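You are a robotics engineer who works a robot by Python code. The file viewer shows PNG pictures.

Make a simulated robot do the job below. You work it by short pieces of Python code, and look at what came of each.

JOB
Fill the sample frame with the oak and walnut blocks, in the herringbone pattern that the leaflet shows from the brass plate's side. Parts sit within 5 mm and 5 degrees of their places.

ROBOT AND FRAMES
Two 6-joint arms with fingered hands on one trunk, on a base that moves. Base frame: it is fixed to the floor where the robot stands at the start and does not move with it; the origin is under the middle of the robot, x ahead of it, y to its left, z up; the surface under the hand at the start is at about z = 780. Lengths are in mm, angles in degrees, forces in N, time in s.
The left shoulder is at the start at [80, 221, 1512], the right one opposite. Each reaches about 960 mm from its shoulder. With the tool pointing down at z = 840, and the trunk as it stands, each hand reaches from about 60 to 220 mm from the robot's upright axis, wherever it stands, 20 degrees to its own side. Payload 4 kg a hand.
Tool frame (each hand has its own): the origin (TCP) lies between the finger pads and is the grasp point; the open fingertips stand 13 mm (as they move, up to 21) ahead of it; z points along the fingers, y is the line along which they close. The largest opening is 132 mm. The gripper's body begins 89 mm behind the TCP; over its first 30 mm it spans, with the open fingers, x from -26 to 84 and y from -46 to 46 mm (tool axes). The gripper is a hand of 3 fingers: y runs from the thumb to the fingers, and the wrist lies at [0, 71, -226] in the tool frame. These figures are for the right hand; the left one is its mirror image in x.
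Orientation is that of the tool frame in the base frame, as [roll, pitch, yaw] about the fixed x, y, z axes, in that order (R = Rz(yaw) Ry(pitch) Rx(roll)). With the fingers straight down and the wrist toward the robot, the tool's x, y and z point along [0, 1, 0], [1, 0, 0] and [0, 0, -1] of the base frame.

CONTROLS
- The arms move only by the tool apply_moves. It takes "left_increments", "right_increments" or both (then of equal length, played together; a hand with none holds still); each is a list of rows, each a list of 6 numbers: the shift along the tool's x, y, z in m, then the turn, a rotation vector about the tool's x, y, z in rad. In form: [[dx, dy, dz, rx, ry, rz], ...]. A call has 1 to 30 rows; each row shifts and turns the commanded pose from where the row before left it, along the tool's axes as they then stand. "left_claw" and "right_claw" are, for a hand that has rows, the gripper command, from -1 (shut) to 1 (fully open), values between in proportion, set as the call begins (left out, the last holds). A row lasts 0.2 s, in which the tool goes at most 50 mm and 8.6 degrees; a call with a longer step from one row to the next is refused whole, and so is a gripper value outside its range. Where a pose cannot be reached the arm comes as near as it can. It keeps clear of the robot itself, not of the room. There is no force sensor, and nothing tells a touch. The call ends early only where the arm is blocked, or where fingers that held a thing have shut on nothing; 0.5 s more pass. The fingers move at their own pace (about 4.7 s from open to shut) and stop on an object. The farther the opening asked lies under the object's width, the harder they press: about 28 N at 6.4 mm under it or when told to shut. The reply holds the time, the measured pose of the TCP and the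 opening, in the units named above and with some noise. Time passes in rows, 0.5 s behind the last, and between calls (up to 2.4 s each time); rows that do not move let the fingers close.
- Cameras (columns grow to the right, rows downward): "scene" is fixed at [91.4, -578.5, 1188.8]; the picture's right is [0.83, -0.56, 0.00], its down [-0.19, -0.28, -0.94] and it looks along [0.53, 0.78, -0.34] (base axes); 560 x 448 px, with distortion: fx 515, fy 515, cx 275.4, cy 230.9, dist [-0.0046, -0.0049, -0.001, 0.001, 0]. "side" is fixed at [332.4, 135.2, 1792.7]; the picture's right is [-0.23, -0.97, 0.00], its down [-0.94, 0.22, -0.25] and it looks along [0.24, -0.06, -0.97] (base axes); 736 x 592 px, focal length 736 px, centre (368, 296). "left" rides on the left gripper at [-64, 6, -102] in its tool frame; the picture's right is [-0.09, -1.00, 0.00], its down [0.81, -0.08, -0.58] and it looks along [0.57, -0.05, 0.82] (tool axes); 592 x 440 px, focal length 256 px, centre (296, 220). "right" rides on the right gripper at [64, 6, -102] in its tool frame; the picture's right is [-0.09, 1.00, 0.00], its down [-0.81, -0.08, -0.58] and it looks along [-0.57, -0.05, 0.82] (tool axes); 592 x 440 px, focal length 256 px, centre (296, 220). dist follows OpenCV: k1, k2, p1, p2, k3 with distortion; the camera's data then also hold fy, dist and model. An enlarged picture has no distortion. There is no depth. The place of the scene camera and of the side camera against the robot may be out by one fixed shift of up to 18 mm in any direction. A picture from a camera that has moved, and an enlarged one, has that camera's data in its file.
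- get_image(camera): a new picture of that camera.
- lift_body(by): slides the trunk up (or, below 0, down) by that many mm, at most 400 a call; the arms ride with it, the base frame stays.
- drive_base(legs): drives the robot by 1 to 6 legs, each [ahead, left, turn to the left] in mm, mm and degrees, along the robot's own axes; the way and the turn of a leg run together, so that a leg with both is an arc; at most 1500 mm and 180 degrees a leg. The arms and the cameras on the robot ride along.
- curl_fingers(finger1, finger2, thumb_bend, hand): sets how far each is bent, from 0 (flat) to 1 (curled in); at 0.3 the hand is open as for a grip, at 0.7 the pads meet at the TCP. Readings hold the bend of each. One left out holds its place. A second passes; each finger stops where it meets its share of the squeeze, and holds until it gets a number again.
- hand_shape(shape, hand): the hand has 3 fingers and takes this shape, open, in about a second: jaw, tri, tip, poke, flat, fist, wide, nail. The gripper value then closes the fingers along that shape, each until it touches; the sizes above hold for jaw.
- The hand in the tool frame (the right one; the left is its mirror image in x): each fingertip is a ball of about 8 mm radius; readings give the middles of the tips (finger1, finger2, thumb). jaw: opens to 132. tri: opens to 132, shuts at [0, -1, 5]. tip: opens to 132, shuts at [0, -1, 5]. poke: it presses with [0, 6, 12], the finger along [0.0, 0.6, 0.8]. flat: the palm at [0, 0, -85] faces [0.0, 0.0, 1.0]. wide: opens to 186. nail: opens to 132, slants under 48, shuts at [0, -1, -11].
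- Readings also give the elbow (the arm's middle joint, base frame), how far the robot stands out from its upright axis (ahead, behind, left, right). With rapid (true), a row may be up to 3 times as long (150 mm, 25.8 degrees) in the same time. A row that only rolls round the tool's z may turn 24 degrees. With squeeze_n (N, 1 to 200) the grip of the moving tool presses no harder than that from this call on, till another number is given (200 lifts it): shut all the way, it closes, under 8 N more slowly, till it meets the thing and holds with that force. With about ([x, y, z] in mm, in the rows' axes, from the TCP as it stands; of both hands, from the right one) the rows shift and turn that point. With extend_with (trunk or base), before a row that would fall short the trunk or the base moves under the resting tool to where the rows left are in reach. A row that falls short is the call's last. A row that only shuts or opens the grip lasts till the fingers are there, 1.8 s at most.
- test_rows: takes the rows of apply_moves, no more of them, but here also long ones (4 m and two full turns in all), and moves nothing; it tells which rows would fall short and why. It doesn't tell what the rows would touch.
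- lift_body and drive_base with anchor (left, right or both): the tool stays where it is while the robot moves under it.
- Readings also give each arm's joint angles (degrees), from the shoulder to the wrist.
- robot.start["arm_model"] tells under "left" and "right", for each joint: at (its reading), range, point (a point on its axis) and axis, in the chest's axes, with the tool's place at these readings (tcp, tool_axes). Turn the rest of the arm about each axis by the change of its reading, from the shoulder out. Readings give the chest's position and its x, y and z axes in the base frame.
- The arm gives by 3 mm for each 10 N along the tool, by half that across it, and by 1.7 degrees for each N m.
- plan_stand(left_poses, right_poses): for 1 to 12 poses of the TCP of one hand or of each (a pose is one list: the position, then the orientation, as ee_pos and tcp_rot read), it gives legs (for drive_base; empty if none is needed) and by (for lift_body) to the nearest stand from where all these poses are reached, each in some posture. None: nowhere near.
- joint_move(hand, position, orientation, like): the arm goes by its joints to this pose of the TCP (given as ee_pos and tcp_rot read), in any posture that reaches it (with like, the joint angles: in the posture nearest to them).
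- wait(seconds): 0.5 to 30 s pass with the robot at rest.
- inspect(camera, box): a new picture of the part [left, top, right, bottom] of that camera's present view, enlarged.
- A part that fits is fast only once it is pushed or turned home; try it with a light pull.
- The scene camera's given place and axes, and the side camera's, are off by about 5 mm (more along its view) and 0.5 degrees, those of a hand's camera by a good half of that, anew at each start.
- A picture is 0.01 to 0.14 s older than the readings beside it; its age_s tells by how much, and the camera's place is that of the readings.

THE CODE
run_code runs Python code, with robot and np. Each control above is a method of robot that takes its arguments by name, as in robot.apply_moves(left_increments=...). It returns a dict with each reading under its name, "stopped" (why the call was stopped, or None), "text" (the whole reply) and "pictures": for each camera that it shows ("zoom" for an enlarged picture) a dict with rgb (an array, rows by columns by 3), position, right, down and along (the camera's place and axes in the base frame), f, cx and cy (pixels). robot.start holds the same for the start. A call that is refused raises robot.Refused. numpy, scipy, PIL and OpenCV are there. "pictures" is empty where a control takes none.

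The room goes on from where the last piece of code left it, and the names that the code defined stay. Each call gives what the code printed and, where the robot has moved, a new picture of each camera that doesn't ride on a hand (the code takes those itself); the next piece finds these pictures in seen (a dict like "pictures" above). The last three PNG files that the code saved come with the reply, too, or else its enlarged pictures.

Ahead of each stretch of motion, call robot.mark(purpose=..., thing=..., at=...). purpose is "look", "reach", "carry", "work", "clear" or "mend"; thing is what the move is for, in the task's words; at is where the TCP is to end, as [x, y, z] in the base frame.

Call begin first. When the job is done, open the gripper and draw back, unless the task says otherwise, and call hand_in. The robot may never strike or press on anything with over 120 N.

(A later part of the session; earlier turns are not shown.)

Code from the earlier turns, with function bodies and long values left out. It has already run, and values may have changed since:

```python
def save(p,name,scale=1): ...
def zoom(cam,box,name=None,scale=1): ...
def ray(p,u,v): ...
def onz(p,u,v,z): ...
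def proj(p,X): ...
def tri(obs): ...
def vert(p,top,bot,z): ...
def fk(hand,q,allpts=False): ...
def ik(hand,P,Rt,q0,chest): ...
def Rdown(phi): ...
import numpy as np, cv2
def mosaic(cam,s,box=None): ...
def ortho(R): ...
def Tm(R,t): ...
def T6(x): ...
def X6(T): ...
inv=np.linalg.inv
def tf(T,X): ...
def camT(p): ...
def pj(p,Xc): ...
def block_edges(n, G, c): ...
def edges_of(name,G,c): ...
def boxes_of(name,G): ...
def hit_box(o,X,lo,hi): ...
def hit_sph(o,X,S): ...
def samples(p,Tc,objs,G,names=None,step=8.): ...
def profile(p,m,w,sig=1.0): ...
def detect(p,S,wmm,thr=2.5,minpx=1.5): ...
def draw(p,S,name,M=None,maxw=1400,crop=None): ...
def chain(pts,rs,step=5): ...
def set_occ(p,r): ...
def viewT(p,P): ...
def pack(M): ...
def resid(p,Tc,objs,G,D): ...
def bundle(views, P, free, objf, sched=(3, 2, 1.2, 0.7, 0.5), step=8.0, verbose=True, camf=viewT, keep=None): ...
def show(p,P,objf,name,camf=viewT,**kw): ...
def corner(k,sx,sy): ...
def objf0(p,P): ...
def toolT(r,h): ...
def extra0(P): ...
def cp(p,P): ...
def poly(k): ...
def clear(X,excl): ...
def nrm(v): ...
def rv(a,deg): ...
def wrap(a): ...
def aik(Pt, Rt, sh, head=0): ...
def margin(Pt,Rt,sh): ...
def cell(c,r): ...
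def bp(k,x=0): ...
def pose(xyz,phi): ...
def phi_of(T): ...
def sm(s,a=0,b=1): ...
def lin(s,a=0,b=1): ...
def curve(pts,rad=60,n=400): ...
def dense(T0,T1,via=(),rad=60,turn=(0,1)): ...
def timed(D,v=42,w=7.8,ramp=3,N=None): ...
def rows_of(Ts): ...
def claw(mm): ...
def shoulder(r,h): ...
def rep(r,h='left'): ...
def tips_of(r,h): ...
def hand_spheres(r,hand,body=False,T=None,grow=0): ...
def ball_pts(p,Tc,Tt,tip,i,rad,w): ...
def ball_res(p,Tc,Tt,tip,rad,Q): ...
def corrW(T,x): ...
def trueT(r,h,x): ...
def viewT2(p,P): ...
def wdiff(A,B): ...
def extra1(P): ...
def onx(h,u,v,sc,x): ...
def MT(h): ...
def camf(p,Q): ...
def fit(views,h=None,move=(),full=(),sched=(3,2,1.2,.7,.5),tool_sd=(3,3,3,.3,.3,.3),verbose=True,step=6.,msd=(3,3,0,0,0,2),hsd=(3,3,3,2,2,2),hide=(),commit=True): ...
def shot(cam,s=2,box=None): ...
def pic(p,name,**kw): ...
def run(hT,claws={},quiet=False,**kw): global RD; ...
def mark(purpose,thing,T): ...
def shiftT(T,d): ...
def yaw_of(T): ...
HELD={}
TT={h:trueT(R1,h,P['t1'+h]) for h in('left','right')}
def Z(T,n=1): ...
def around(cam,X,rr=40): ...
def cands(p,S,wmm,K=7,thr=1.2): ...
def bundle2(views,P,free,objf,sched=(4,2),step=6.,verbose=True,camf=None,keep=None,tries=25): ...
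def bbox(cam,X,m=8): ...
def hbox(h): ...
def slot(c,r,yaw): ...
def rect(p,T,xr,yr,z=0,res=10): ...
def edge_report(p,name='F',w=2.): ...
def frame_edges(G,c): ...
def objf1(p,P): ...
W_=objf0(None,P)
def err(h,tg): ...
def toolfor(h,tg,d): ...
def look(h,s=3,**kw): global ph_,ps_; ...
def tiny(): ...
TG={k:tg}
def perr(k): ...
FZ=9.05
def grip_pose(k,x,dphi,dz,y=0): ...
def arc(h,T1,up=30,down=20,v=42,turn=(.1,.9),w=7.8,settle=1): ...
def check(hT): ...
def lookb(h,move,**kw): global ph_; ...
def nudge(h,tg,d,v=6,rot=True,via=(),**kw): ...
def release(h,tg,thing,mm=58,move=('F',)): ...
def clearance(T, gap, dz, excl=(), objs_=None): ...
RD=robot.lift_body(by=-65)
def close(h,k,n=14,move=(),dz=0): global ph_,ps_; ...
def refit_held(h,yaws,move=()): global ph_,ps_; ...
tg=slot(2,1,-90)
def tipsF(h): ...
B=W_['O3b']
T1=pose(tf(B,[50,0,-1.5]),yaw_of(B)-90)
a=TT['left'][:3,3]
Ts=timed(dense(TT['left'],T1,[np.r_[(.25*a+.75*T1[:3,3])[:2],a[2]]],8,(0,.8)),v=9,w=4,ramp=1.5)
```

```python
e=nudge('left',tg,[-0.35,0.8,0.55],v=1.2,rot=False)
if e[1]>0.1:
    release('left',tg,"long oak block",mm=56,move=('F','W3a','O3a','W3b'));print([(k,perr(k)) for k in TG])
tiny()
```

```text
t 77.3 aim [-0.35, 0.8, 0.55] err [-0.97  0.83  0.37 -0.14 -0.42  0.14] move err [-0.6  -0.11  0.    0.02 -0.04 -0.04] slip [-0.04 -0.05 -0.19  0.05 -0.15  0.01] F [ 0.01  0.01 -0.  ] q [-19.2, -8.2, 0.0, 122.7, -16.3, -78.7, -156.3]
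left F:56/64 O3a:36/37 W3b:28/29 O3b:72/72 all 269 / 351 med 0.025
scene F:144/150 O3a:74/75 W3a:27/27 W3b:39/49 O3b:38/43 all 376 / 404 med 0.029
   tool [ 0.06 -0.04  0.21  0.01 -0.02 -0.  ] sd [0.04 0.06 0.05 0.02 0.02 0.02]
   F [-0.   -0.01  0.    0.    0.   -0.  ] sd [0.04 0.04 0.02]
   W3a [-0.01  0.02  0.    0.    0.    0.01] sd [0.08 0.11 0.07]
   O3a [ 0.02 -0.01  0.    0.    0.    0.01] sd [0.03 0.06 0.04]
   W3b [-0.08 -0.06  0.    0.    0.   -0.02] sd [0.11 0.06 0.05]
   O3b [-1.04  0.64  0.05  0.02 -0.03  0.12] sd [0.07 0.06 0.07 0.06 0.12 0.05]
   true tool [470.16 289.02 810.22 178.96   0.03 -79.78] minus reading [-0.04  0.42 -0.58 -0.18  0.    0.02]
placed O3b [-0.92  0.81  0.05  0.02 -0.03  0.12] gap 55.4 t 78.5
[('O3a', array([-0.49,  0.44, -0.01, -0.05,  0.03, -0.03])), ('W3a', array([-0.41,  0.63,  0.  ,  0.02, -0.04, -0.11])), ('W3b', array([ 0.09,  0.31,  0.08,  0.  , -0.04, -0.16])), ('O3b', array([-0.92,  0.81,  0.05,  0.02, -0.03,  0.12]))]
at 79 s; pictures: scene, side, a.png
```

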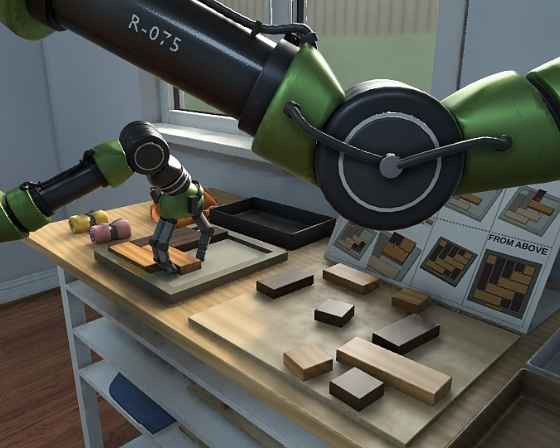

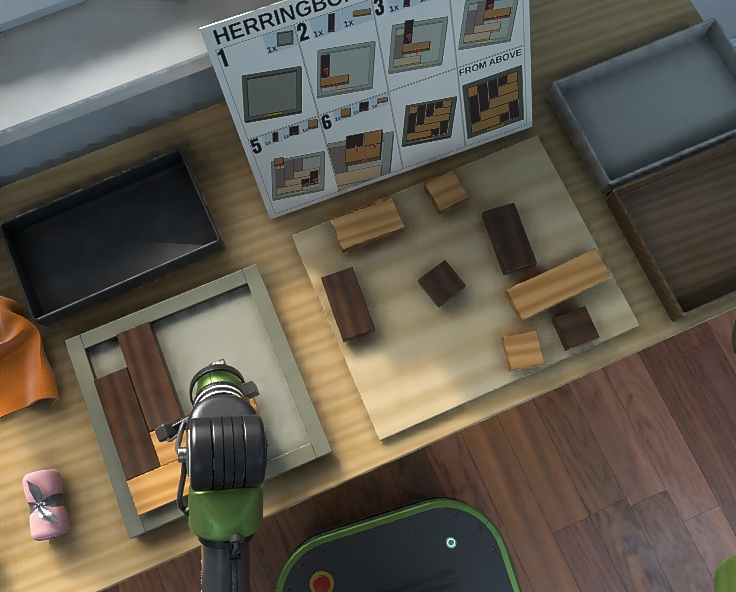

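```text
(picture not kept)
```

```python
A=inv(W_['O3b'])@TT['left'];gapf=-23.7-tf(A,[[-12,27.7,5],[12,27.7,5]])[:,1];print(gapf,RD['left_fingertips'])
T1=shiftT(TT['left'],W_['F'][:3,:3]@[gapf.min()+0.45,0,0]);mark("work","long oak block",T1)
run({'left':timed(dense(TT['left'],T1),v=2,ramp=1.5)},quiet=True)
look('left',move=['F','O3b','W3b'],msd=(.5,.5,0,0,0,.3));print([(k,perr(k)) for k in TG]);tiny()
```

```text
[3.16 3.09] [[-11.9, 36.2, 6.2], [12.8, 35.9, 5.4], [0.1, -36.9, 3.9]]
left F:58/65 W3b:32/32 O3b:65/66 all 271 / 354 med 0.031
scene F:144/149 W3b:36/45 O3b:39/44 all 381 / 406 med 0.029
   tool [ 0.03  0.54 -0.23 -0.   -0.   -0.01] sd [0.03 0.04 0.05 0.01 0.02 0.01]
   F [-0. -0.  0.  0.  0.  0.] sd [0.04 0.04 0.02]
   O3b [0.01 0.01 0.   0.   0.   0.01] sd [0.04 0.06 0.04]
   W3b [-0.01 -0.01  0.    0.    0.   -0.01] sd [0.13 0.06 0.06]
   true tool [473.68 290.17 809.99 178.97   0.02 -79.79] minus reading [-0.42 -0.03  0.19 -0.18  0.    0.01]
[('O3a', array([-0.49,  0.44, -0.01, -0.05,  0.03, -0.03])), ('W3a', array([-0.41,  0.63,  0.  ,  0.02, -0.04, -0.11])), ('W3b', array([ 0.07,  0.31,  0.08,  0.  , -0.04, -0.17])), ('O3b', array([-0.91,  0.81,  0.05,  0.02, -0.03,  0.14]))]
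at 80 s; pictures: scene, side, a.png
```

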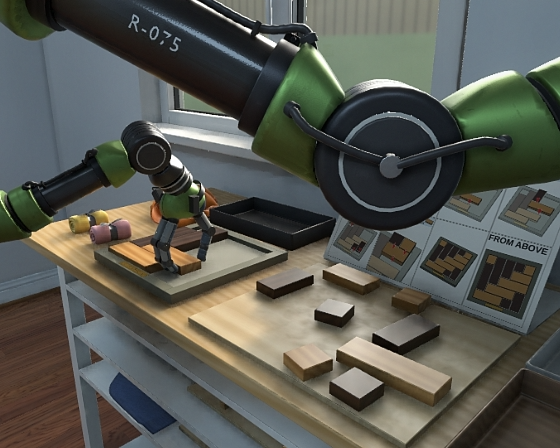

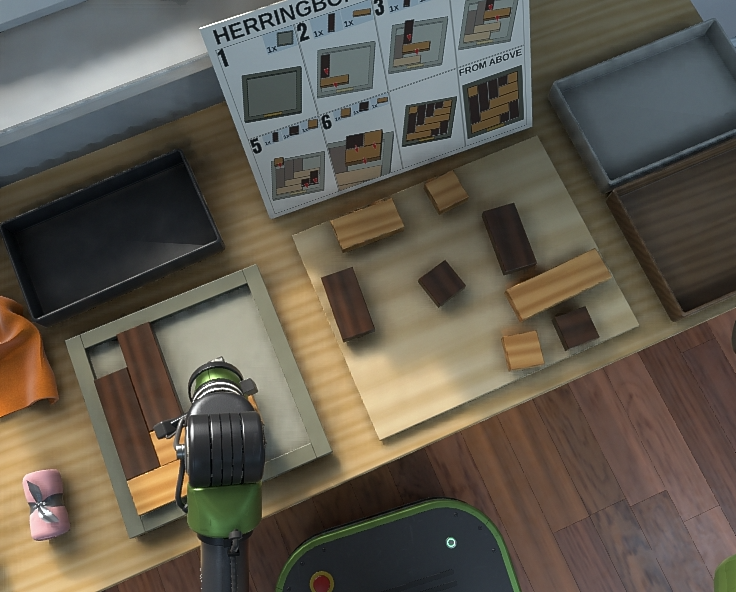

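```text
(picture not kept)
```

```python
T1=shiftT(TT['left'],W_['F'][:3,:3]@[0.85,0,0])
run({'left':[TT['left'],T1,T1,T1]},quiet=True)
look('left',move=['F','O3b','W3b'],msd=(.5,.5,0,0,0,.3));print([(k,perr(k)) for k in TG]);tiny()
```

```text
left F:58/65 W3b:33/33 O3b:66/66 all 275 / 353 med 0.029
scene F:144/149 W3b:36/45 O3b:39/44 all 380 / 406 med 0.028
   tool [-0.92 -0.04 -0.18  0.02  0.01  0.01] sd [0.03 0.04 0.05 0.01 0.02 0.01]
   F [ 0.01  0.01  0.    0.    0.   -0.  ] sd [0.04 0.04 0.02]
   O3b [ 0.01 -0.    0.    0.    0.    0.  ] sd [0.04 0.06 0.04]
   W3b [-0. -0.  0.  0.  0. -0.] sd [0.12 0.06 0.06]
   true tool [473.59 290.28 809.8  178.96   0.05 -79.78] minus reading [-0.41 -0.02  0.2  -0.16  0.01  0.02]
[('O3a', array([-0.49,  0.44, -0.01, -0.05,  0.03, -0.03])), ('W3a', array([-0.41,  0.63,  0.  ,  0.02, -0.04, -0.11])), ('W3b', array([ 0.07,  0.3 ,  0.08,  0.  , -0.04, -0.17])), ('O3b', array([-0.9 ,  0.81,  0.05,  0.02, -0.03,  0.14]))]
at 80 s; pictures: scene, side, a.png
```

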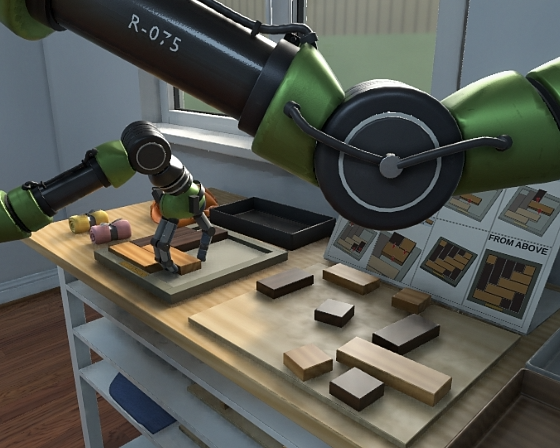

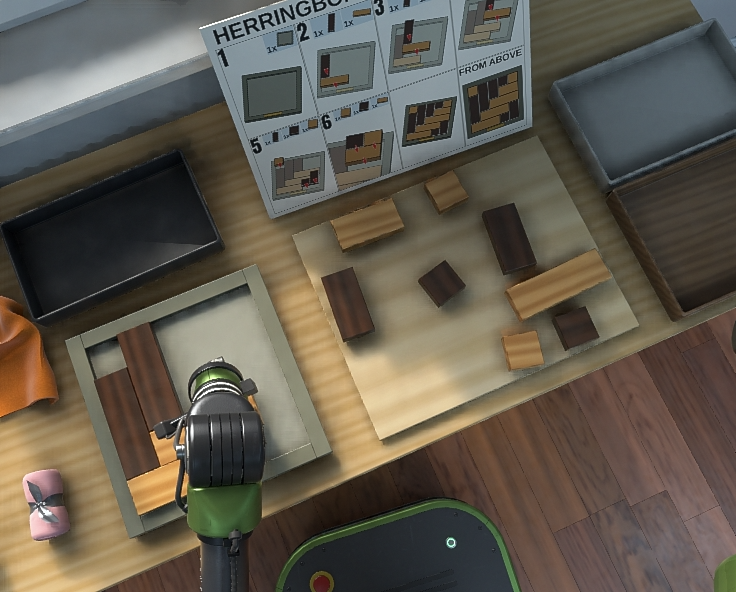

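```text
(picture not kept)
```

```python
T1=shiftT(TT['left'],W_['F'][:3,:3]@[0.8,0,0.5])
run({'left':[TT['left'],T1,T1,T1]},quiet=True)
look('left',move=['F','O3b','W3b'],msd=(.5,.5,0,0,0,.3));print([(k,perr(k)) for k in TG]);tiny()
print(clearance(grip_pose('W2a',0,180,0),108,0))
```

```text
left F:59/67 W3b:32/32 O3b:67/68 all 274 / 358 med 0.029
scene F:143/148 W3b:36/46 O3b:45/49 all 385 / 412 med 0.031
   tool [ 0.67 -0.1   0.04 -0.02 -0.    0.01] sd [0.03 0.04 0.05 0.01 0.02 0.01]
   F [-0.01 -0.01  0.    0.    0.    0.  ] sd [0.04 0.04 0.02]
   O3b [0.94 0.13 0.   0.   0.   0.46] sd [0.04 0.06 0.04]
   W3b [-0.    0.01  0.    0.    0.   -0.  ] sd [0.13 0.06 0.06]
   true tool [475.05 290.32 810.35 178.96   0.03 -79.77] minus reading [ 0.25  1.32 -0.05 -0.18  0.01  0.03]
[('O3a', array([-0.49,  0.44, -0.01, -0.05,  0.03, -0.03])), ('W3a', array([-0.41,  0.63,  0.  ,  0.02, -0.04, -0.11])), ('W3b', array([ 0.07,  0.32,  0.08,  0.  , -0.04, -0.17])), ('O3b', array([ 0.05,  0.78,  0.05,  0.02, -0.03,  0.6 ]))]
[[(6.0, 'W2a'), (122.4, 'W1a')], [(6.0, 'W2a'), (99.4, 'W1a')], [(6.2, 'W2a'), (12.1, 'O2')]]
at 81 s; pictures: scene, side, a.png
```

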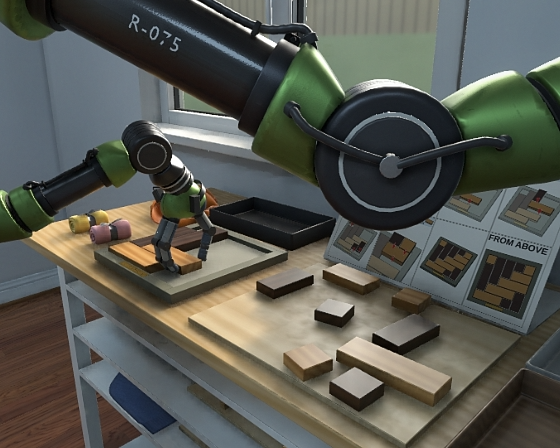

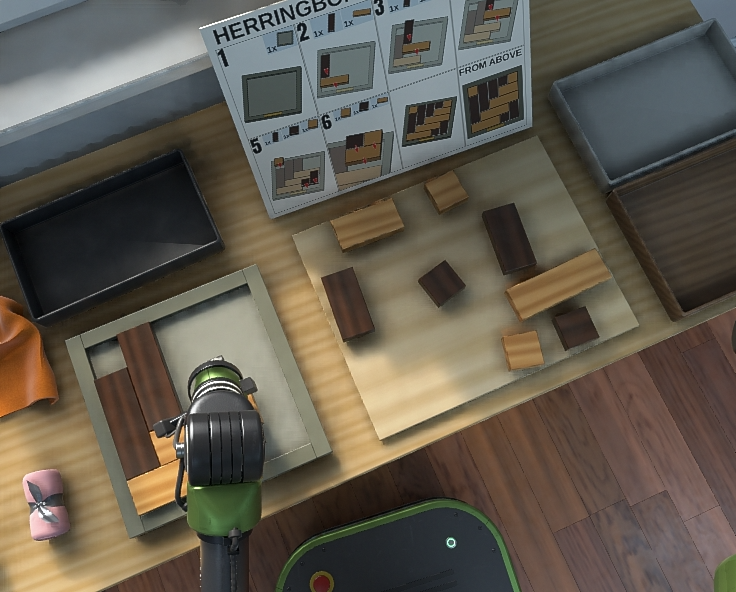

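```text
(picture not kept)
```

```python
def reach(k,x,dphi,dz,gap,thing,y=0,up=45,h='left'):
    Tg=grip_pose(k,x,dphi,dz,y);Ts=arc(h,shiftT(Tg,[0,0,19]),up,30,settle=0)
    print(clearance(Tg,gap,dz));assert check({h:Ts+[Tg]});mark("reach",thing,Tg)
    run({h:Ts},{h:gap})
    lookb(h,[k],sched=(5,));Tg=grip_pose(k,x,dphi,dz,y);d=wdiff(TT[h],Tg);print('off',d);return Tg
def descend(Tg,h='left',blend=.35):
    d=wdiff(TT[h],shiftT(Tg,[0,0,19]))[:3];T1=shiftT(Tg,np.clip(d*blend,-.6,.6))
    run({h:timed(dense(TT[h],T1),v=10,ramp=1.5)},quiet=True);lookb(h,[],verbose=False);d=wdiff(TT[h],Tg);print('at grip',d);return d
Tg=reach('W2a',0,180,0.6,108,"medium walnut block")
d=descend(Tg)
if abs(d[2])<1.2: close('left','W2a',14)
pic(ph_,'a.png',maxw=700)
```

```text
[[(6.0, 'W2a'), (122.4, 'W1a')], [(6.0, 'W2a'), (99.4, 'W1a')], [(6.2, 'W2a'), (12.2, 'O2')]]
t 83.6 stopped None base [36.9, 136.3, 3.7] chest z 1307.4
left [589.1, 115.2, 827.2] [179.8, 0.0, -83.6] gap 108.7 tips [[-11.8, 61.7, 4.8], [11.0, 61.6, 6.1], [0.3, -63.6, 4.2]] q [-35.0, 18.1, 0.0, 93.9, -23.4, -79.3, -144.8]
["left joints allow a turn about the tool's z of: [20.0, -70.0]"]
left W2a:91/107 all 435 / 506 med 0.057
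   tool [ 2.3  -0.26 -0.17 -0.07  0.23  0.11] sd [0.05 0.06 0.06 0.01 0.02 0.01]
   W2a [-0.13  0.04  0.    0.    0.    0.06] sd [0.07 0.06 0.05]
   true tool [588.74 115.39 827.71 179.76  -0.05 -83.54] minus reading [-0.36  0.19  0.51 -0.05  0.04  0.06]
off [ 2.43 -0.3  18.83 -0.08  0.23  0.06]
at grip [-1.44  0.79 -0.59  0.38  0.02  0.05]
t 86.3 stopped None base [36.9, 136.3, 3.7] chest z 1307.3
left [584.0, 115.7, 808.5] [-179.9, 0.5, -83.6] gap 89.8 tips [[-12.5, 53.9, 5.0], [12.5, 54.3, 5.2], [0.1, -52.7, 4.6]] q [-35.3, 16.8, 0.0, 92.3, -24.3, -76.8, -143.4]
["left joints allow a turn about the tool's z of: [20.0, -70.0]"]
left  all 323 / 412 med 0.034
scene F:2/2 all 78 / 96 med 0.048
   tool [ 0.08 -0.29 -0.29  0.01  0.01 -0.01] sd [0.06 0.06 0.06 0.02 0.02 0.02]
   held [-0.42  0.23  0.41 -0.44  0.02 -0.26] sd [0.08 0.04 0.07 0.09 0.06 0.05]
   true tool [ 584.95  116.19  808.   -179.99    0.39  -83.56] minus reading [ 0.95  0.49 -0.5  -0.12  0.07  0.04]
in hand [  0.71   0.42  -0.4  179.56  -0.02 -89.74] [(84, 86), (50, 60)]
at 86 s; pictures: scene, side, a.png
```

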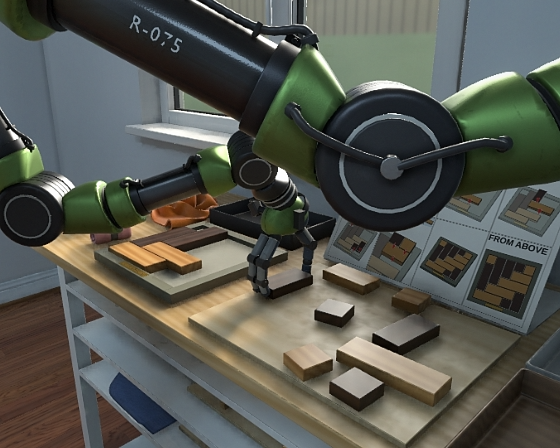

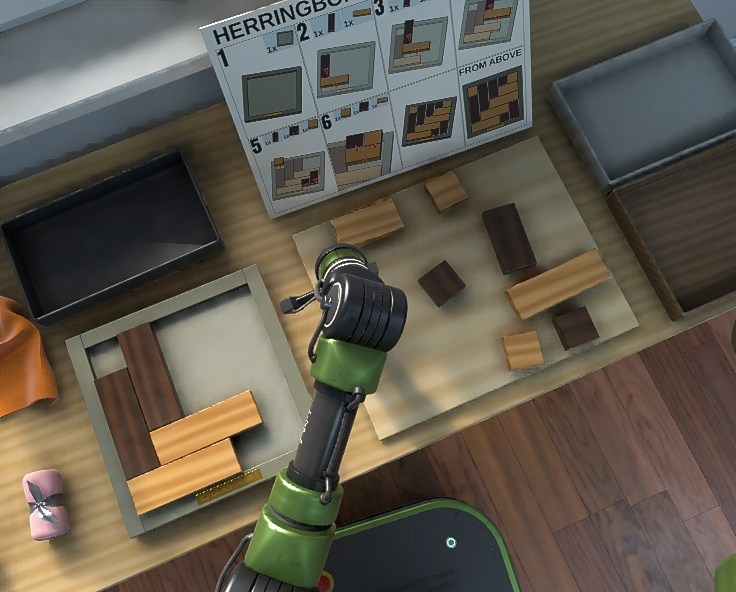

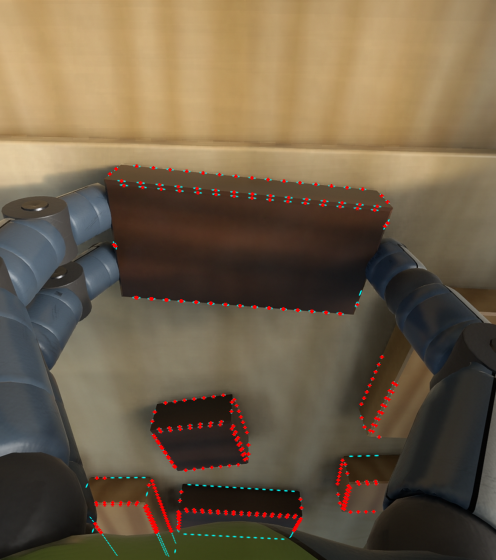

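```python
def carry(tg,d,thing,h='left',up=50,down=30,turn=(.1,.9)):
    T1=toolfor(h,tg,d);Ts=arc(h,T1,up,down,turn=turn,settle=0)
    print(aik(T1[:3,3],T1[:3,:3],shoulder(RD,h)))
    assert check({h:Ts+[toolfor(h,tg,[0,0,6])]});mark("carry",thing,toolfor(h,tg,[0,0,6]))
    run({h:Ts});look(h,sched=(5,));e=err(h,tg);print('err',e,'in hand',X6(HELD[h][1]));return e
tg=slot(2,3.5,0);e=carry(tg,[-4,-6,15],"medium walnut block");pic(ph_,'a.png',maxw=700);print(tipsF('left'))
```

```text
(array([  -2.56,    6.74,    0.  ,  108.27,   -8.75,  -76.12, -168.32]), np.float64(482.2103136899355))
t 88.9 stopped None base [36.9, 136.3, 3.7] chest z 1306.4
left [576.1, 353.0, 822.8] [180.0, 0.6, -79.8] gap 89.7 tips [[-12.3, 53.2, 4.7], [12.5, 54.3, 5.2], [-0.1, -54.5, 4.9]] q [-6.7, 5.9, 0.0, 109.5, -9.1, -76.2, -167.9]
["left joints allow a turn about the tool's z of: [0.0, -80.0]"]
left F:87/87 all 330 / 444 med 0.045
scene F:135/141 all 464 / 505 med 0.036
   tool [-1.73  1.4  -2.67  0.06  0.04 -0.  ] sd [0.04 0.03 0.03 0.01 0.03 0.01]
   F [-0.05  0.01  0.    0.    0.    0.03] sd [0.03 0.04 0.02]
   held [ 0.03  0.06  0.15 -0.01 -0.03  0.01] sd [0.06 0.03 0.05 0.1  0.06 0.05]
   true tool [575.49 353.06 823.05 179.99   0.5  -79.8 ] minus reading [-0.61  0.06  0.25 -0.1  -0.01 -0.  ]
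err [-5.43 -4.25 12.47  0.06  0.    0.01] in hand [  0.65   0.39  -0.54 179.56   0.01 -89.75]
[[ 13.76   8.47   7.05]
 [ 12.76 -16.33   6.84]
 [121.51  -3.3    7.92]]
at 89 s; pictures: scene, side, a.png
```

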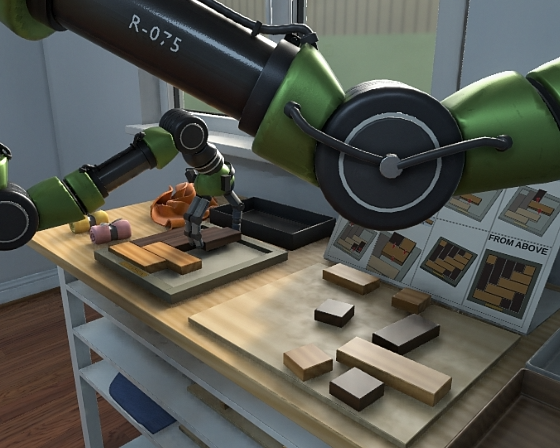

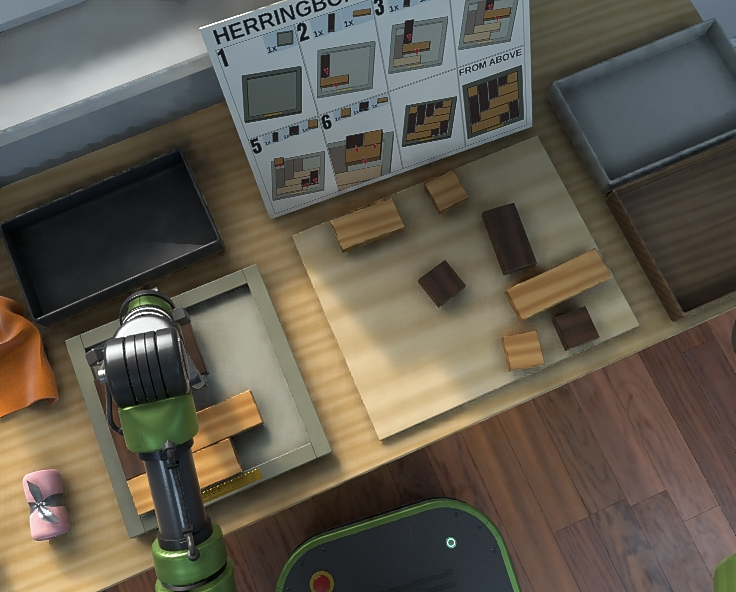

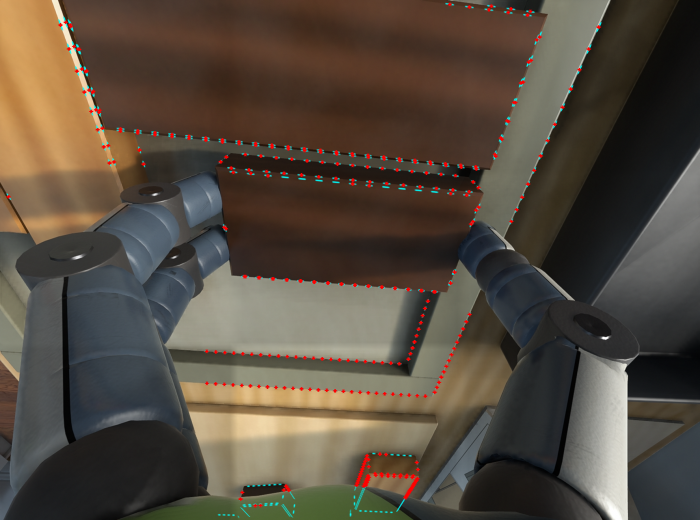

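```python
e=nudge('left',tg,[-1.6,-1.0,6.3],v=5)
e=nudge('left',tg,[0.3,0.7,5.5],rot=abs(e[5])>.25);tiny()
```

```text
t 89.8 aim [-1.6, -1.0, 6.3] err [-0.81 -1.84  7.83 -0.14 -0.21 -0.01] move err [ 0.94 -0.74  1.49 -0.16 -0.25 -0.01] slip [ 0.    0.05  0.04  0.07  0.01 -0.  ] F [-0.  0. -0.] q [-6.2, 6.1, 0.0, 108.4, -8.6, -74.9, -168.2]
t 90.6 aim [0.3, 0.7, 5.5] err [ 0.7  -0.08  5.99 -0.26 -0.18 -0.02] move err [ 0.63 -0.64  0.49 -0.05 -0.    0.01] slip [-0.11 -0.04  0.   -0.08  0.03 -0.01] F [ 0. -0.  0.] q [-5.8, 6.2, 0.0, 107.9, -8.4, -74.5, -168.4]
at 91 s; pictures: scene, side, a.png
```

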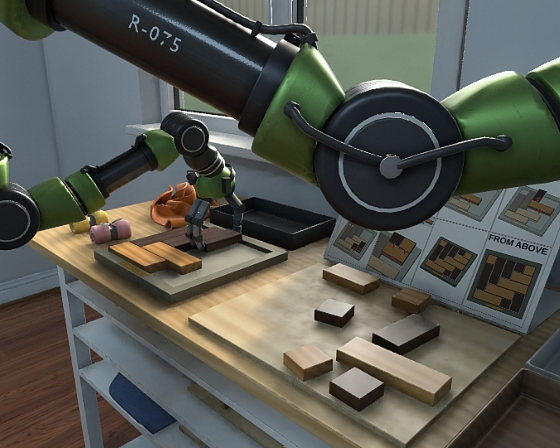

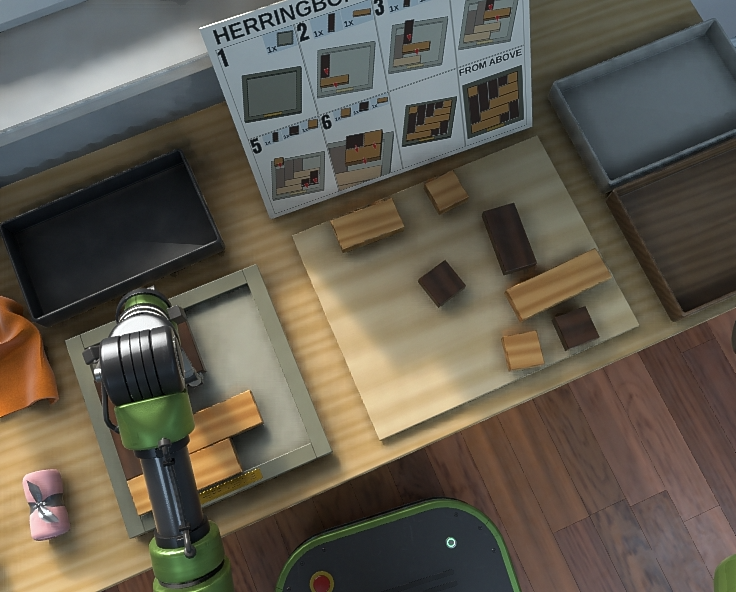

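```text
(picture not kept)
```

```python
e=nudge('left',tg,[0.25,0.55,5.5],rot=False)
def report(): 
    for k in TG: print('   ',k,perr(k))
release('left',tg,"medium walnut block",mm=105,move=('F','W3b','O3b'));report();tiny()
```

```text
t 91.3 aim [0.25, 0.55, 5.5] err [ 0.58  0.98  5.38 -0.28 -0.22 -0.02] move err [ 0.23  0.41 -0.18  0.05 -0.07  0.01] slip [ 0.03  0.07  0.06 -0.06  0.04 -0.01] F [ 0.   -0.05 -0.02] q [-5.7, 6.0, 0.0, 108.0, -8.3, -74.4, -168.6]
left F:92/93 W3b:90/90 O3b:16/16 W2a:82/88 all 321 / 424 med 0.034
scene F:138/142 W3b:48/52 O3b:101/108 W2a:53/68 all 490 / 520 med 0.034
   tool [ 0.    0.25 -0.25 -0.01  0.05 -0.01] sd [0.05 0.07 0.04 0.02 0.03 0.01]
   F [0.03 0.06 0.   0.   0.   0.01] sd [0.03 0.05 0.02]
   W3b [-0.    0.46  0.    0.    0.    0.16] sd [0.05 0.06 0.03]
   O3b [0.04 0.04 0.   0.   0.   0.06] sd [0.03 0.07 0.04]
   W2a [ 0.51  1.37  0.05 -0.03 -0.01  0.06] sd [0.06 0.06 0.04 0.07 0.06 0.06]
   true tool [ 580.59  359.45  815.6  -179.76    0.23  -79.82] minus reading [ 0.09  1.35 -0.8  -0.1   0.15 -0.02]
placed W2a [ 0.74  1.26  0.05 -0.03 -0.    0.06] gap 103.3 t 92.4
    O3a [-0.49  0.44 -0.01 -0.05  0.03 -0.03]
    W3a [-0.41  0.63  0.    0.02 -0.04 -0.11]
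    W3b [ 0.14  0.77  0.08  0.   -0.04 -0.01]
    O3b [ 0.09  0.81  0.05  0.02 -0.03  0.66]
    W2a [ 0.74  1.26  0.05 -0.03 -0.    0.06]
at 92 s; pictures: scene, side, a.png
```

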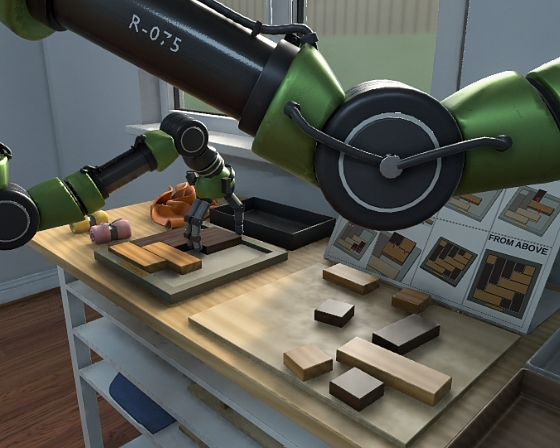

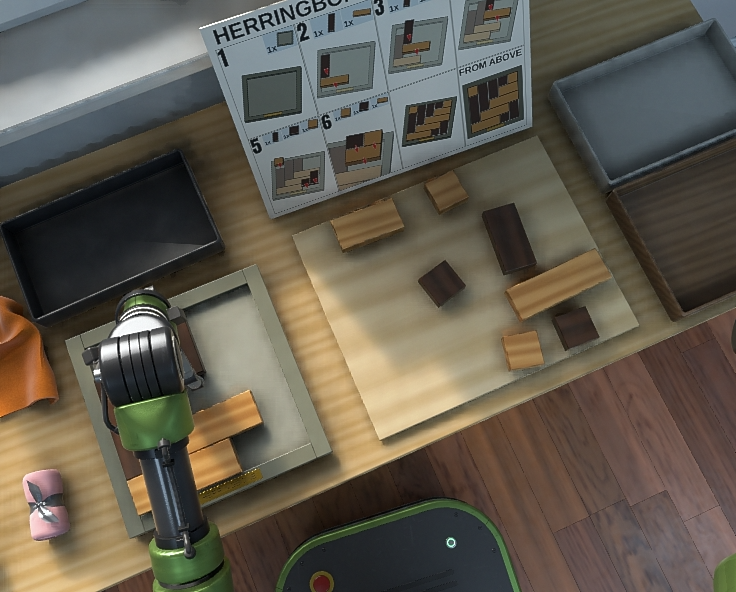

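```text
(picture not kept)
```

```python
Tg=grip_pose('O3c',47.5,-90,-2.0);print(clearance(Tg,58,-2))
dB=np.array([20,-54,0.]);T1=shiftT(Tg,[0,0,30]-dB);Ts=arc('left',T1,45,20,settle=0)
print(aik(Tg[:3,3],Tg[:3,:3],shoulder(RD,'left')+dB))
assert check({'left':Ts+[shiftT(Tg,-dB)]});mark("reach","long oak block",Tg)
run({'left':Ts},{'left':58})
leg=rv([0,0,1],-RD['robot x, y, heading'][2])@dB
RD=robot.drive_base(legs=[[float(leg[0]),float(leg[1]),0]]);rep(RD,'both')
for h in TT: TT[h]=toolT(RD,h)
lookb('left',['O3c'],sched=(5,));print(wdiff(TT['left'],Tg),shoulder(RD,'left'));pic(ph_,'a.png',maxw=700)
```

```text
[[(5.0, 'O3c'), (10.8, 'W1b')], [(5.0, 'O3c'), (34.6, 'W1b')], [(5.2, 'O3c'), (50.9, 'W2b')]]
(array([ -55.97,   53.02,    0.  ,   29.55,  -39.33,  -70.77, -102.05]), np.float64(712.5743427430561))
t 96.7 stopped None base [36.9, 136.3, 3.7] chest z 1307.1
left [536.2, -174.6, 837.0] [-180.0, 0.0, -77.6] gap 58.1 tips [[-11.7, 36.8, 5.2], [11.5, 36.5, 5.5], [-0.5, -38.4, 4.0]] q [-60.3, 50.3, 0.0, 40.9, -37.9, -77.4, -107.2]
["left joints allow a turn about the tool's z of: [50.0, -10.0]"]
t 98.6 stopped None base [55.4, 80.2, 3.8] chest z 1306.3
left [555.1, -227.4, 837.0] [-180.0, 0.1, -77.8] gap 58.1 tips [[-11.7, 36.8, 5.2], [11.5, 36.5, 5.5], [-0.5, -38.4, 4.0]] q [-60.3, 50.2, 0.0, 41.0, -37.9, -77.4, -107.3]
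right [752.3, -552.8, 1046.4] [-175.5, -16.6, -56.3] gap 57.4 tips [[11.8, 37.0, 5.3], [-11.8, 36.2, 4.4], [0.0, -37.6, 3.9]] q [43.8, 54.4, 0.0, 65.9, 38.1, -90.4, 110.2]
left O3c:63/76 all 156 / 173 med 0.024
   tool [ 0.26  0.14  0.9  -0.08  0.11  0.04] sd [0.11 0.08 0.14 0.12 0.12 0.02]
   O3c [ 0.07 -0.17  0.    0.    0.   -0.03] sd [0.08 0.13 0.06]
   true tool [ 555.36 -227.26  837.9   179.88    0.05  -77.76] minus reading [ 0.26  0.14  0.9  -0.08  0.11  0.04]
[-1.94 -1.16 31.62  0.02  0.13 -0.34] [ 119.9   304.69 1306.56]
at 99 s; pictures: scene, side, a.png
```

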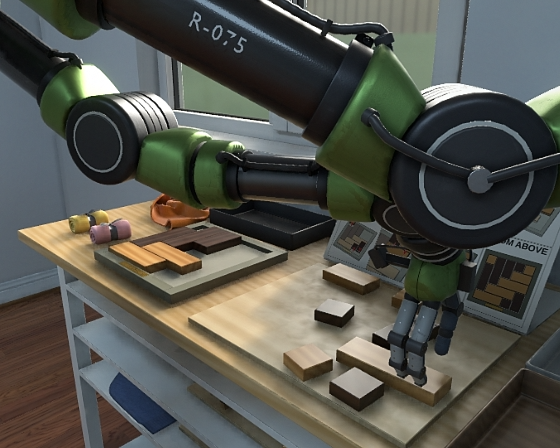

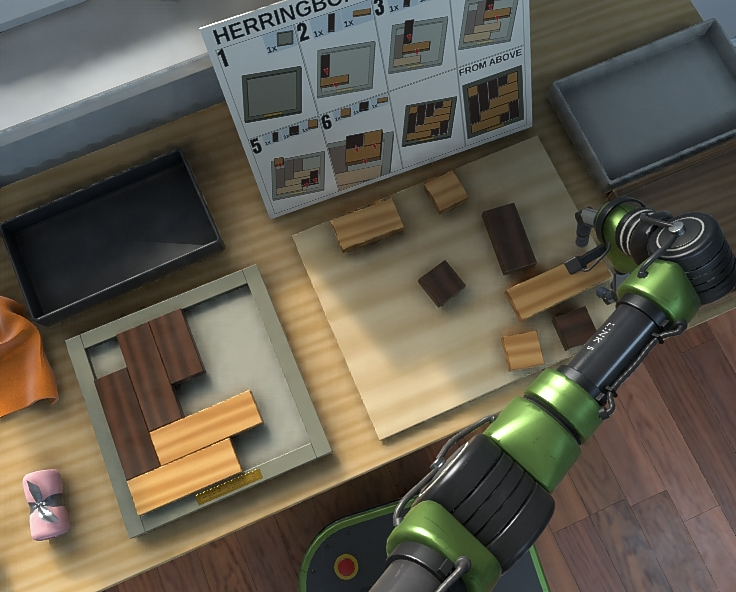

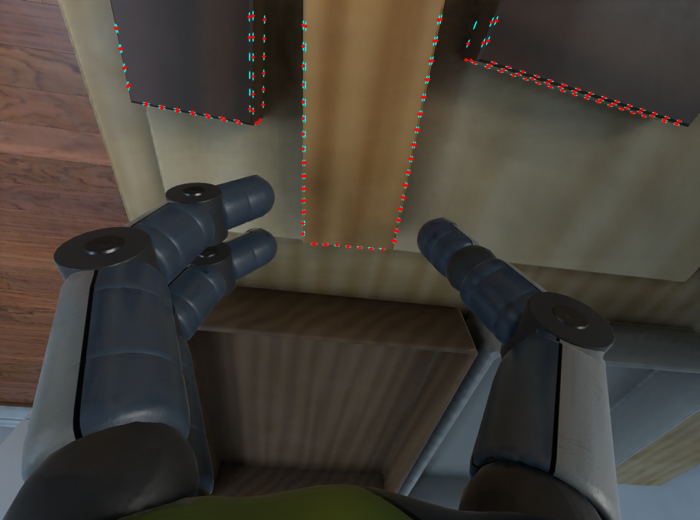

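```python
Tg=grip_pose('O3c',47,-90,-2.0);Ts=timed(dense(TT['left'],Tg,[Tg[:3,3]+[0,0,18]],8),v=12,ramp=1.5)
assert check({'left':Ts});run({'left':Ts},quiet=True);lookb('left',[],verbose=False);d=wdiff(TT['left'],Tg);print(d)
assert np.abs(d[:3]).max()<2.5
close('left','O3c',24)
tg=slot(3,2,-90);e=carry(tg,[0.4,-1,29],"long oak block",up=55,down=25);pic(ph_,'a.png',maxw=700);print(tipsF('left'))
```

```text
[ 1.02  0.09 -1.43  0.11  0.06 -0.33]
t 101.1 stopped None base [55.4, 80.2, 3.8] chest z 1306.4
left [557.3, -226.2, 804.1] [179.9, 0.1, -77.8] gap 43.3 tips [[-11.0, 29.8, 5.1], [12.2, 30.4, 5.0], [0.4, -28.8, 2.8]] q [-60.0, 51.8, 0.0, 32.4, -39.1, -71.8, -103.0]
["left joints allow a turn about the tool's z of: [50.0, 0.0]"]
left  all 107 / 112 med 0.018
scene  all 155 / 164 med 0.045
   tool [-0.04 -0.12 -0.28 -0.01 -0.04 -0.02] sd [0.06 0.05 0.12 0.12 0.19 0.04]
   held [-0.31 -1.65  0.8   1.12 -0.29  0.39] sd [0.07 0.04 0.1  0.21 0.11 0.05]
   true tool [ 558.21 -225.81  804.58  180.      0.1   -77.8 ] minus reading [ 0.91  0.39  0.48  0.02 -0.09  0.  ]
in hand [ -47.44    1.65   -4.22 -178.88    0.29   -0.39] [(70, 70), (75, 75)]
(array([ -10.59,   -1.49,    0.  ,  120.08,  -12.83,  -81.93, -162.4 ]), np.float64(424.6751419276612))
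t 105.4 stopped None base [55.4, 80.2, 3.8] chest z 1306.0
left [522.9, 251.3, 837.3] [179.0, 0.1, -80.1] gap 43.3 tips [[-11.0, 29.8, 5.1], [12.2, 30.4, 5.0], [-0.5, -30.0, 3.3]] q [-15.0, -2.6, 0.0, 122.0, -13.2, -82.3, -161.5]
["left joints allow a turn about the tool's z of: [10.0, -60.0]"]
left F:53/53 all 342 / 503 med 0.048
scene F:128/134 all 455 / 490 med 0.034
   tool [-5.13  0.43  1.99 -0.3  -0.1   0.28] sd [0.04 0.03 0.03 0.01 0.02 0.01]
   F [ 0.01  0.    0.    0.    0.   -0.02] sd [0.04 0.05 0.02]
   held [ 0.01  0.05 -1.44  0.26 -1.52  0.13] sd [0.06 0.03 0.05 0.13 0.04 0.04]
   true tool [522.05 250.8  837.61 178.93  -0.03 -80.16] minus reading [-0.85 -0.5   0.31 -0.14  0.04 -0.06]
err [-4.76  0.3  29.29 -1.84 -0.31  0.42] in hand [ -47.43    1.57   -2.78 -178.62    1.82   -0.49]
[[ -33.18  -84.07   22.05]
 [ -33.82 -107.27   22.07]
 [  26.61  -94.68   21.94]]
at 105 s; pictures: scene, side, a.png
```

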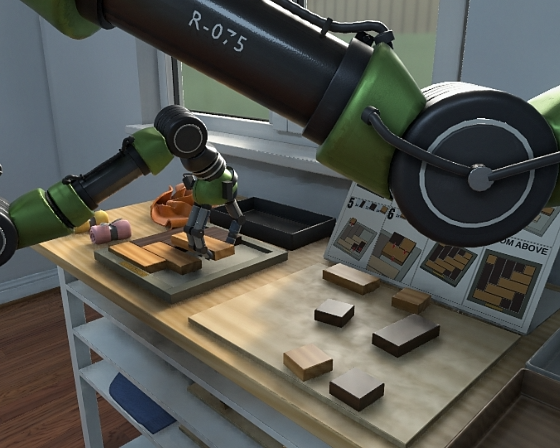

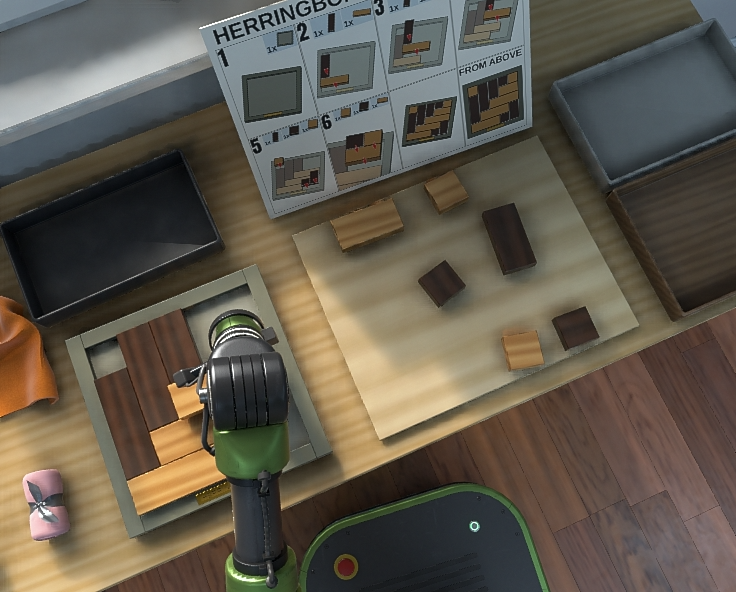

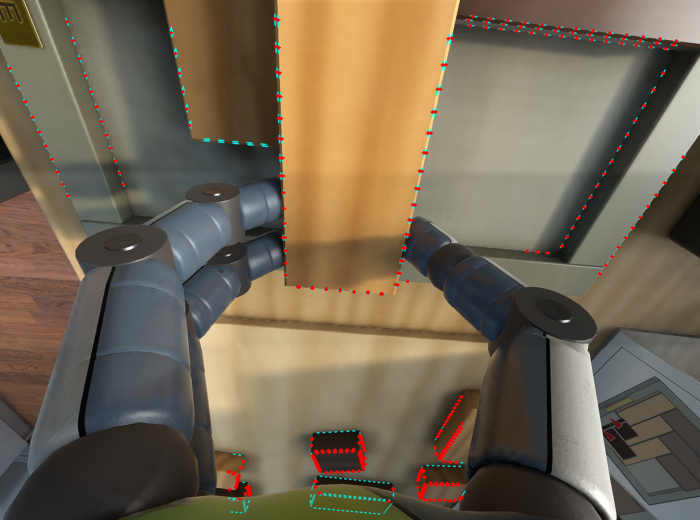

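```python
tgy=tg@T6([0,0,0,0,0,.3])
e=nudge('left',tgy,[0.4,0.3,21.0])
e=nudge('left',tgy,[0.85,0.3,18.6],rot=np.abs(e[3:]).max()>.35);tiny()
```

```text
t 106.4 aim [0.4, 0.3, 21.0] err [ 1.52 -0.25 20.31  0.01  0.23  0.12] move err [ 1.28 -0.43 -0.77 -0.08  0.15  0.09] slip [-0.09 -0.    0.12 -0.06  0.06  0.02] F [-0.   -0.02 -0.02] q [-15.8, -1.7, 0.0, 119.2, -15.0, -81.6, -161.3]
t 107.0 aim [0.85, 0.3, 18.6] err [ 0.65  1.13 18.44  0.01  0.23  0.13] move err [-0.33  0.89 -0.13  0.07  0.01  0.04] slip [ 0.1   0.01 -0.09 -0.01 -0.08 -0.03] F [-0.01  0.03  0.01] q [-15.6, -2.0, 0.0, 119.1, -14.9, -81.3, -161.4]
at 107 s; pictures: scene, side, a.png
```

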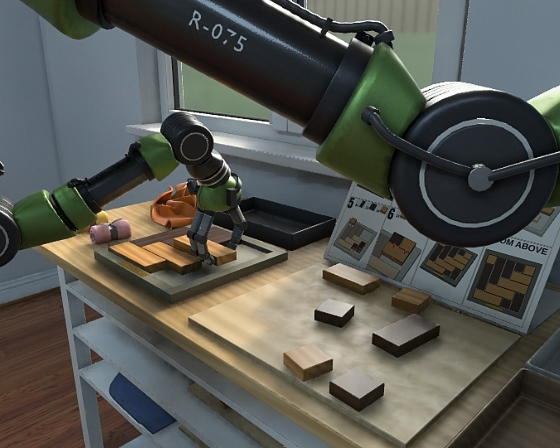

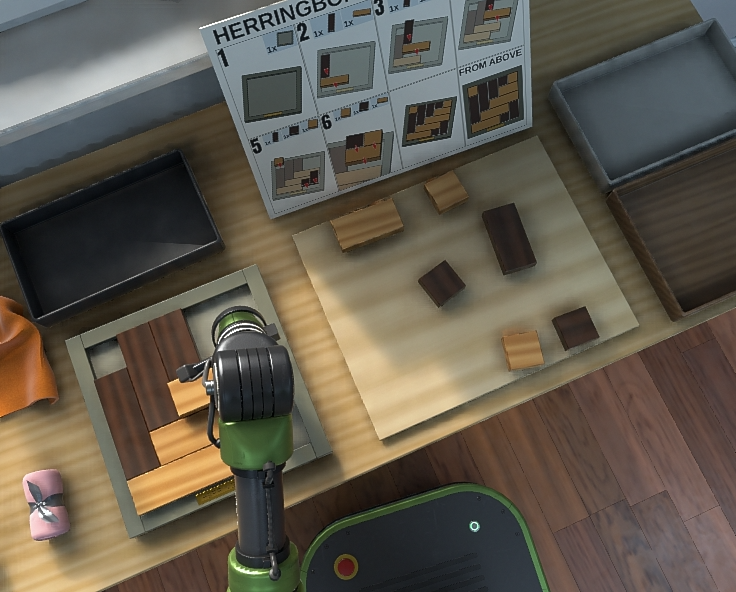

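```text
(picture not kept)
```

```python
e=nudge('left',tgy,[0.7,0.6,11.5],v=4,rot=False,move=['F','O3b','W2a','W3b'])
if abs(e[2]-11.5)<1.5 and abs(e[3])<.8:
    e=nudge('left',tg,[0.3,0.4,3],v=4,move=['F','O3b','W2a','W3b'],msd=(.5,.5,0,0,0,.3))
report();tiny()
```

```text
t 108.0 aim [0.7, 0.6, 11.5] err [ 0.39 -0.39 10.8   0.15  0.39  0.06] move err [-0.29 -0.87 -0.84 -0.06 -0.01 -0.05] slip [ 0.19  0.08  0.2  -0.16  0.21 -0.02] F [-0.05 -0.03  0.  ] q [-15.8, -2.4, 0.0, 118.2, -15.1, -80.0, -160.9]
t 109.5 aim [0.3, 0.4, 3] err [ 1.43  1.14  3.02 -0.03  0.39  0.  ] move err [ 0.56  0.66  0.08  0.05  0.01 -0.04] slip [-0.19  0.43 -0.11 -0.39 -0.08  0.04] F [-0.01  0.01  0.  ] q [-15.6, -3.2, 0.0, 117.6, -15.0, -78.0, -160.9]
    O3a [-0.49  0.44 -0.01 -0.05  0.03 -0.03]
    W3a [-0.41  0.63  0.    0.02 -0.04 -0.11]
    W3b [ 0.08  0.85  0.08  0.   -0.04 -0.08]
    O3b [ 0.07  0.69  0.05  0.02 -0.03  0.67]
    W2a [ 0.73  1.26  0.05 -0.03 -0.    0.02]
at 109 s; pictures: scene, side, a.png
```

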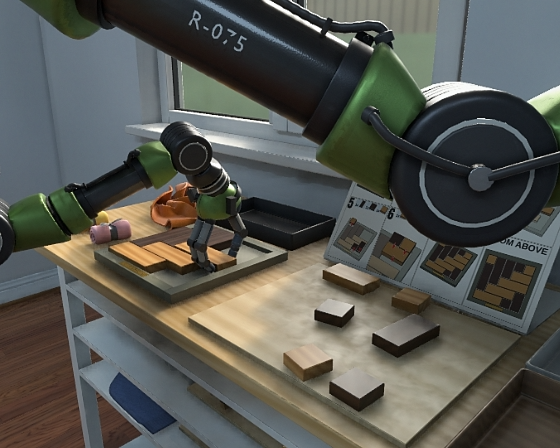

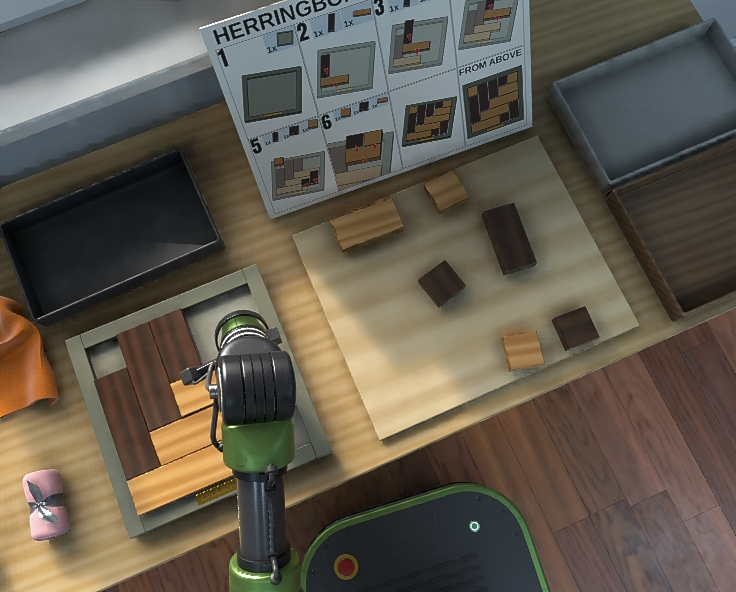

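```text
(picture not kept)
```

```python
MV=dict(move=['F','O3b','W2a','W3b'],msd=(.5,.5,0,0,0,.3))
e=nudge('left',tg,[0.1,0.6,0.7],v=2,rot=False,**MV);report();pic(ph_,'a.png',maxw=900)
```

```text
t 110.3 aim [0.1, 0.6, 0.7] err [-0.37  0.92  2.12  0.01  0.36 -0.06] move err [-0.64  0.27  1.47  0.01 -0.03 -0.01] slip [ 0.05  0.11 -0.05 -0.    0.03 -0.05] F [-0.01  0.    0.  ] q [-15.7, -3.5, 0.0, 117.8, -15.1, -77.9, -160.8]
    O3a [-0.49  0.44 -0.01 -0.05  0.03 -0.03]
    W3a [-0.41  0.63  0.    0.02 -0.04 -0.11]
    W3b [ 0.21  0.83  0.08  0.   -0.04 -0.11]
    O3b [-0.36  0.72  0.05  0.02 -0.03  0.36]
    W2a [ 0.73  1.26  0.05 -0.03 -0.    0.02]
at 110 s; pictures: scene, side, a.png
```

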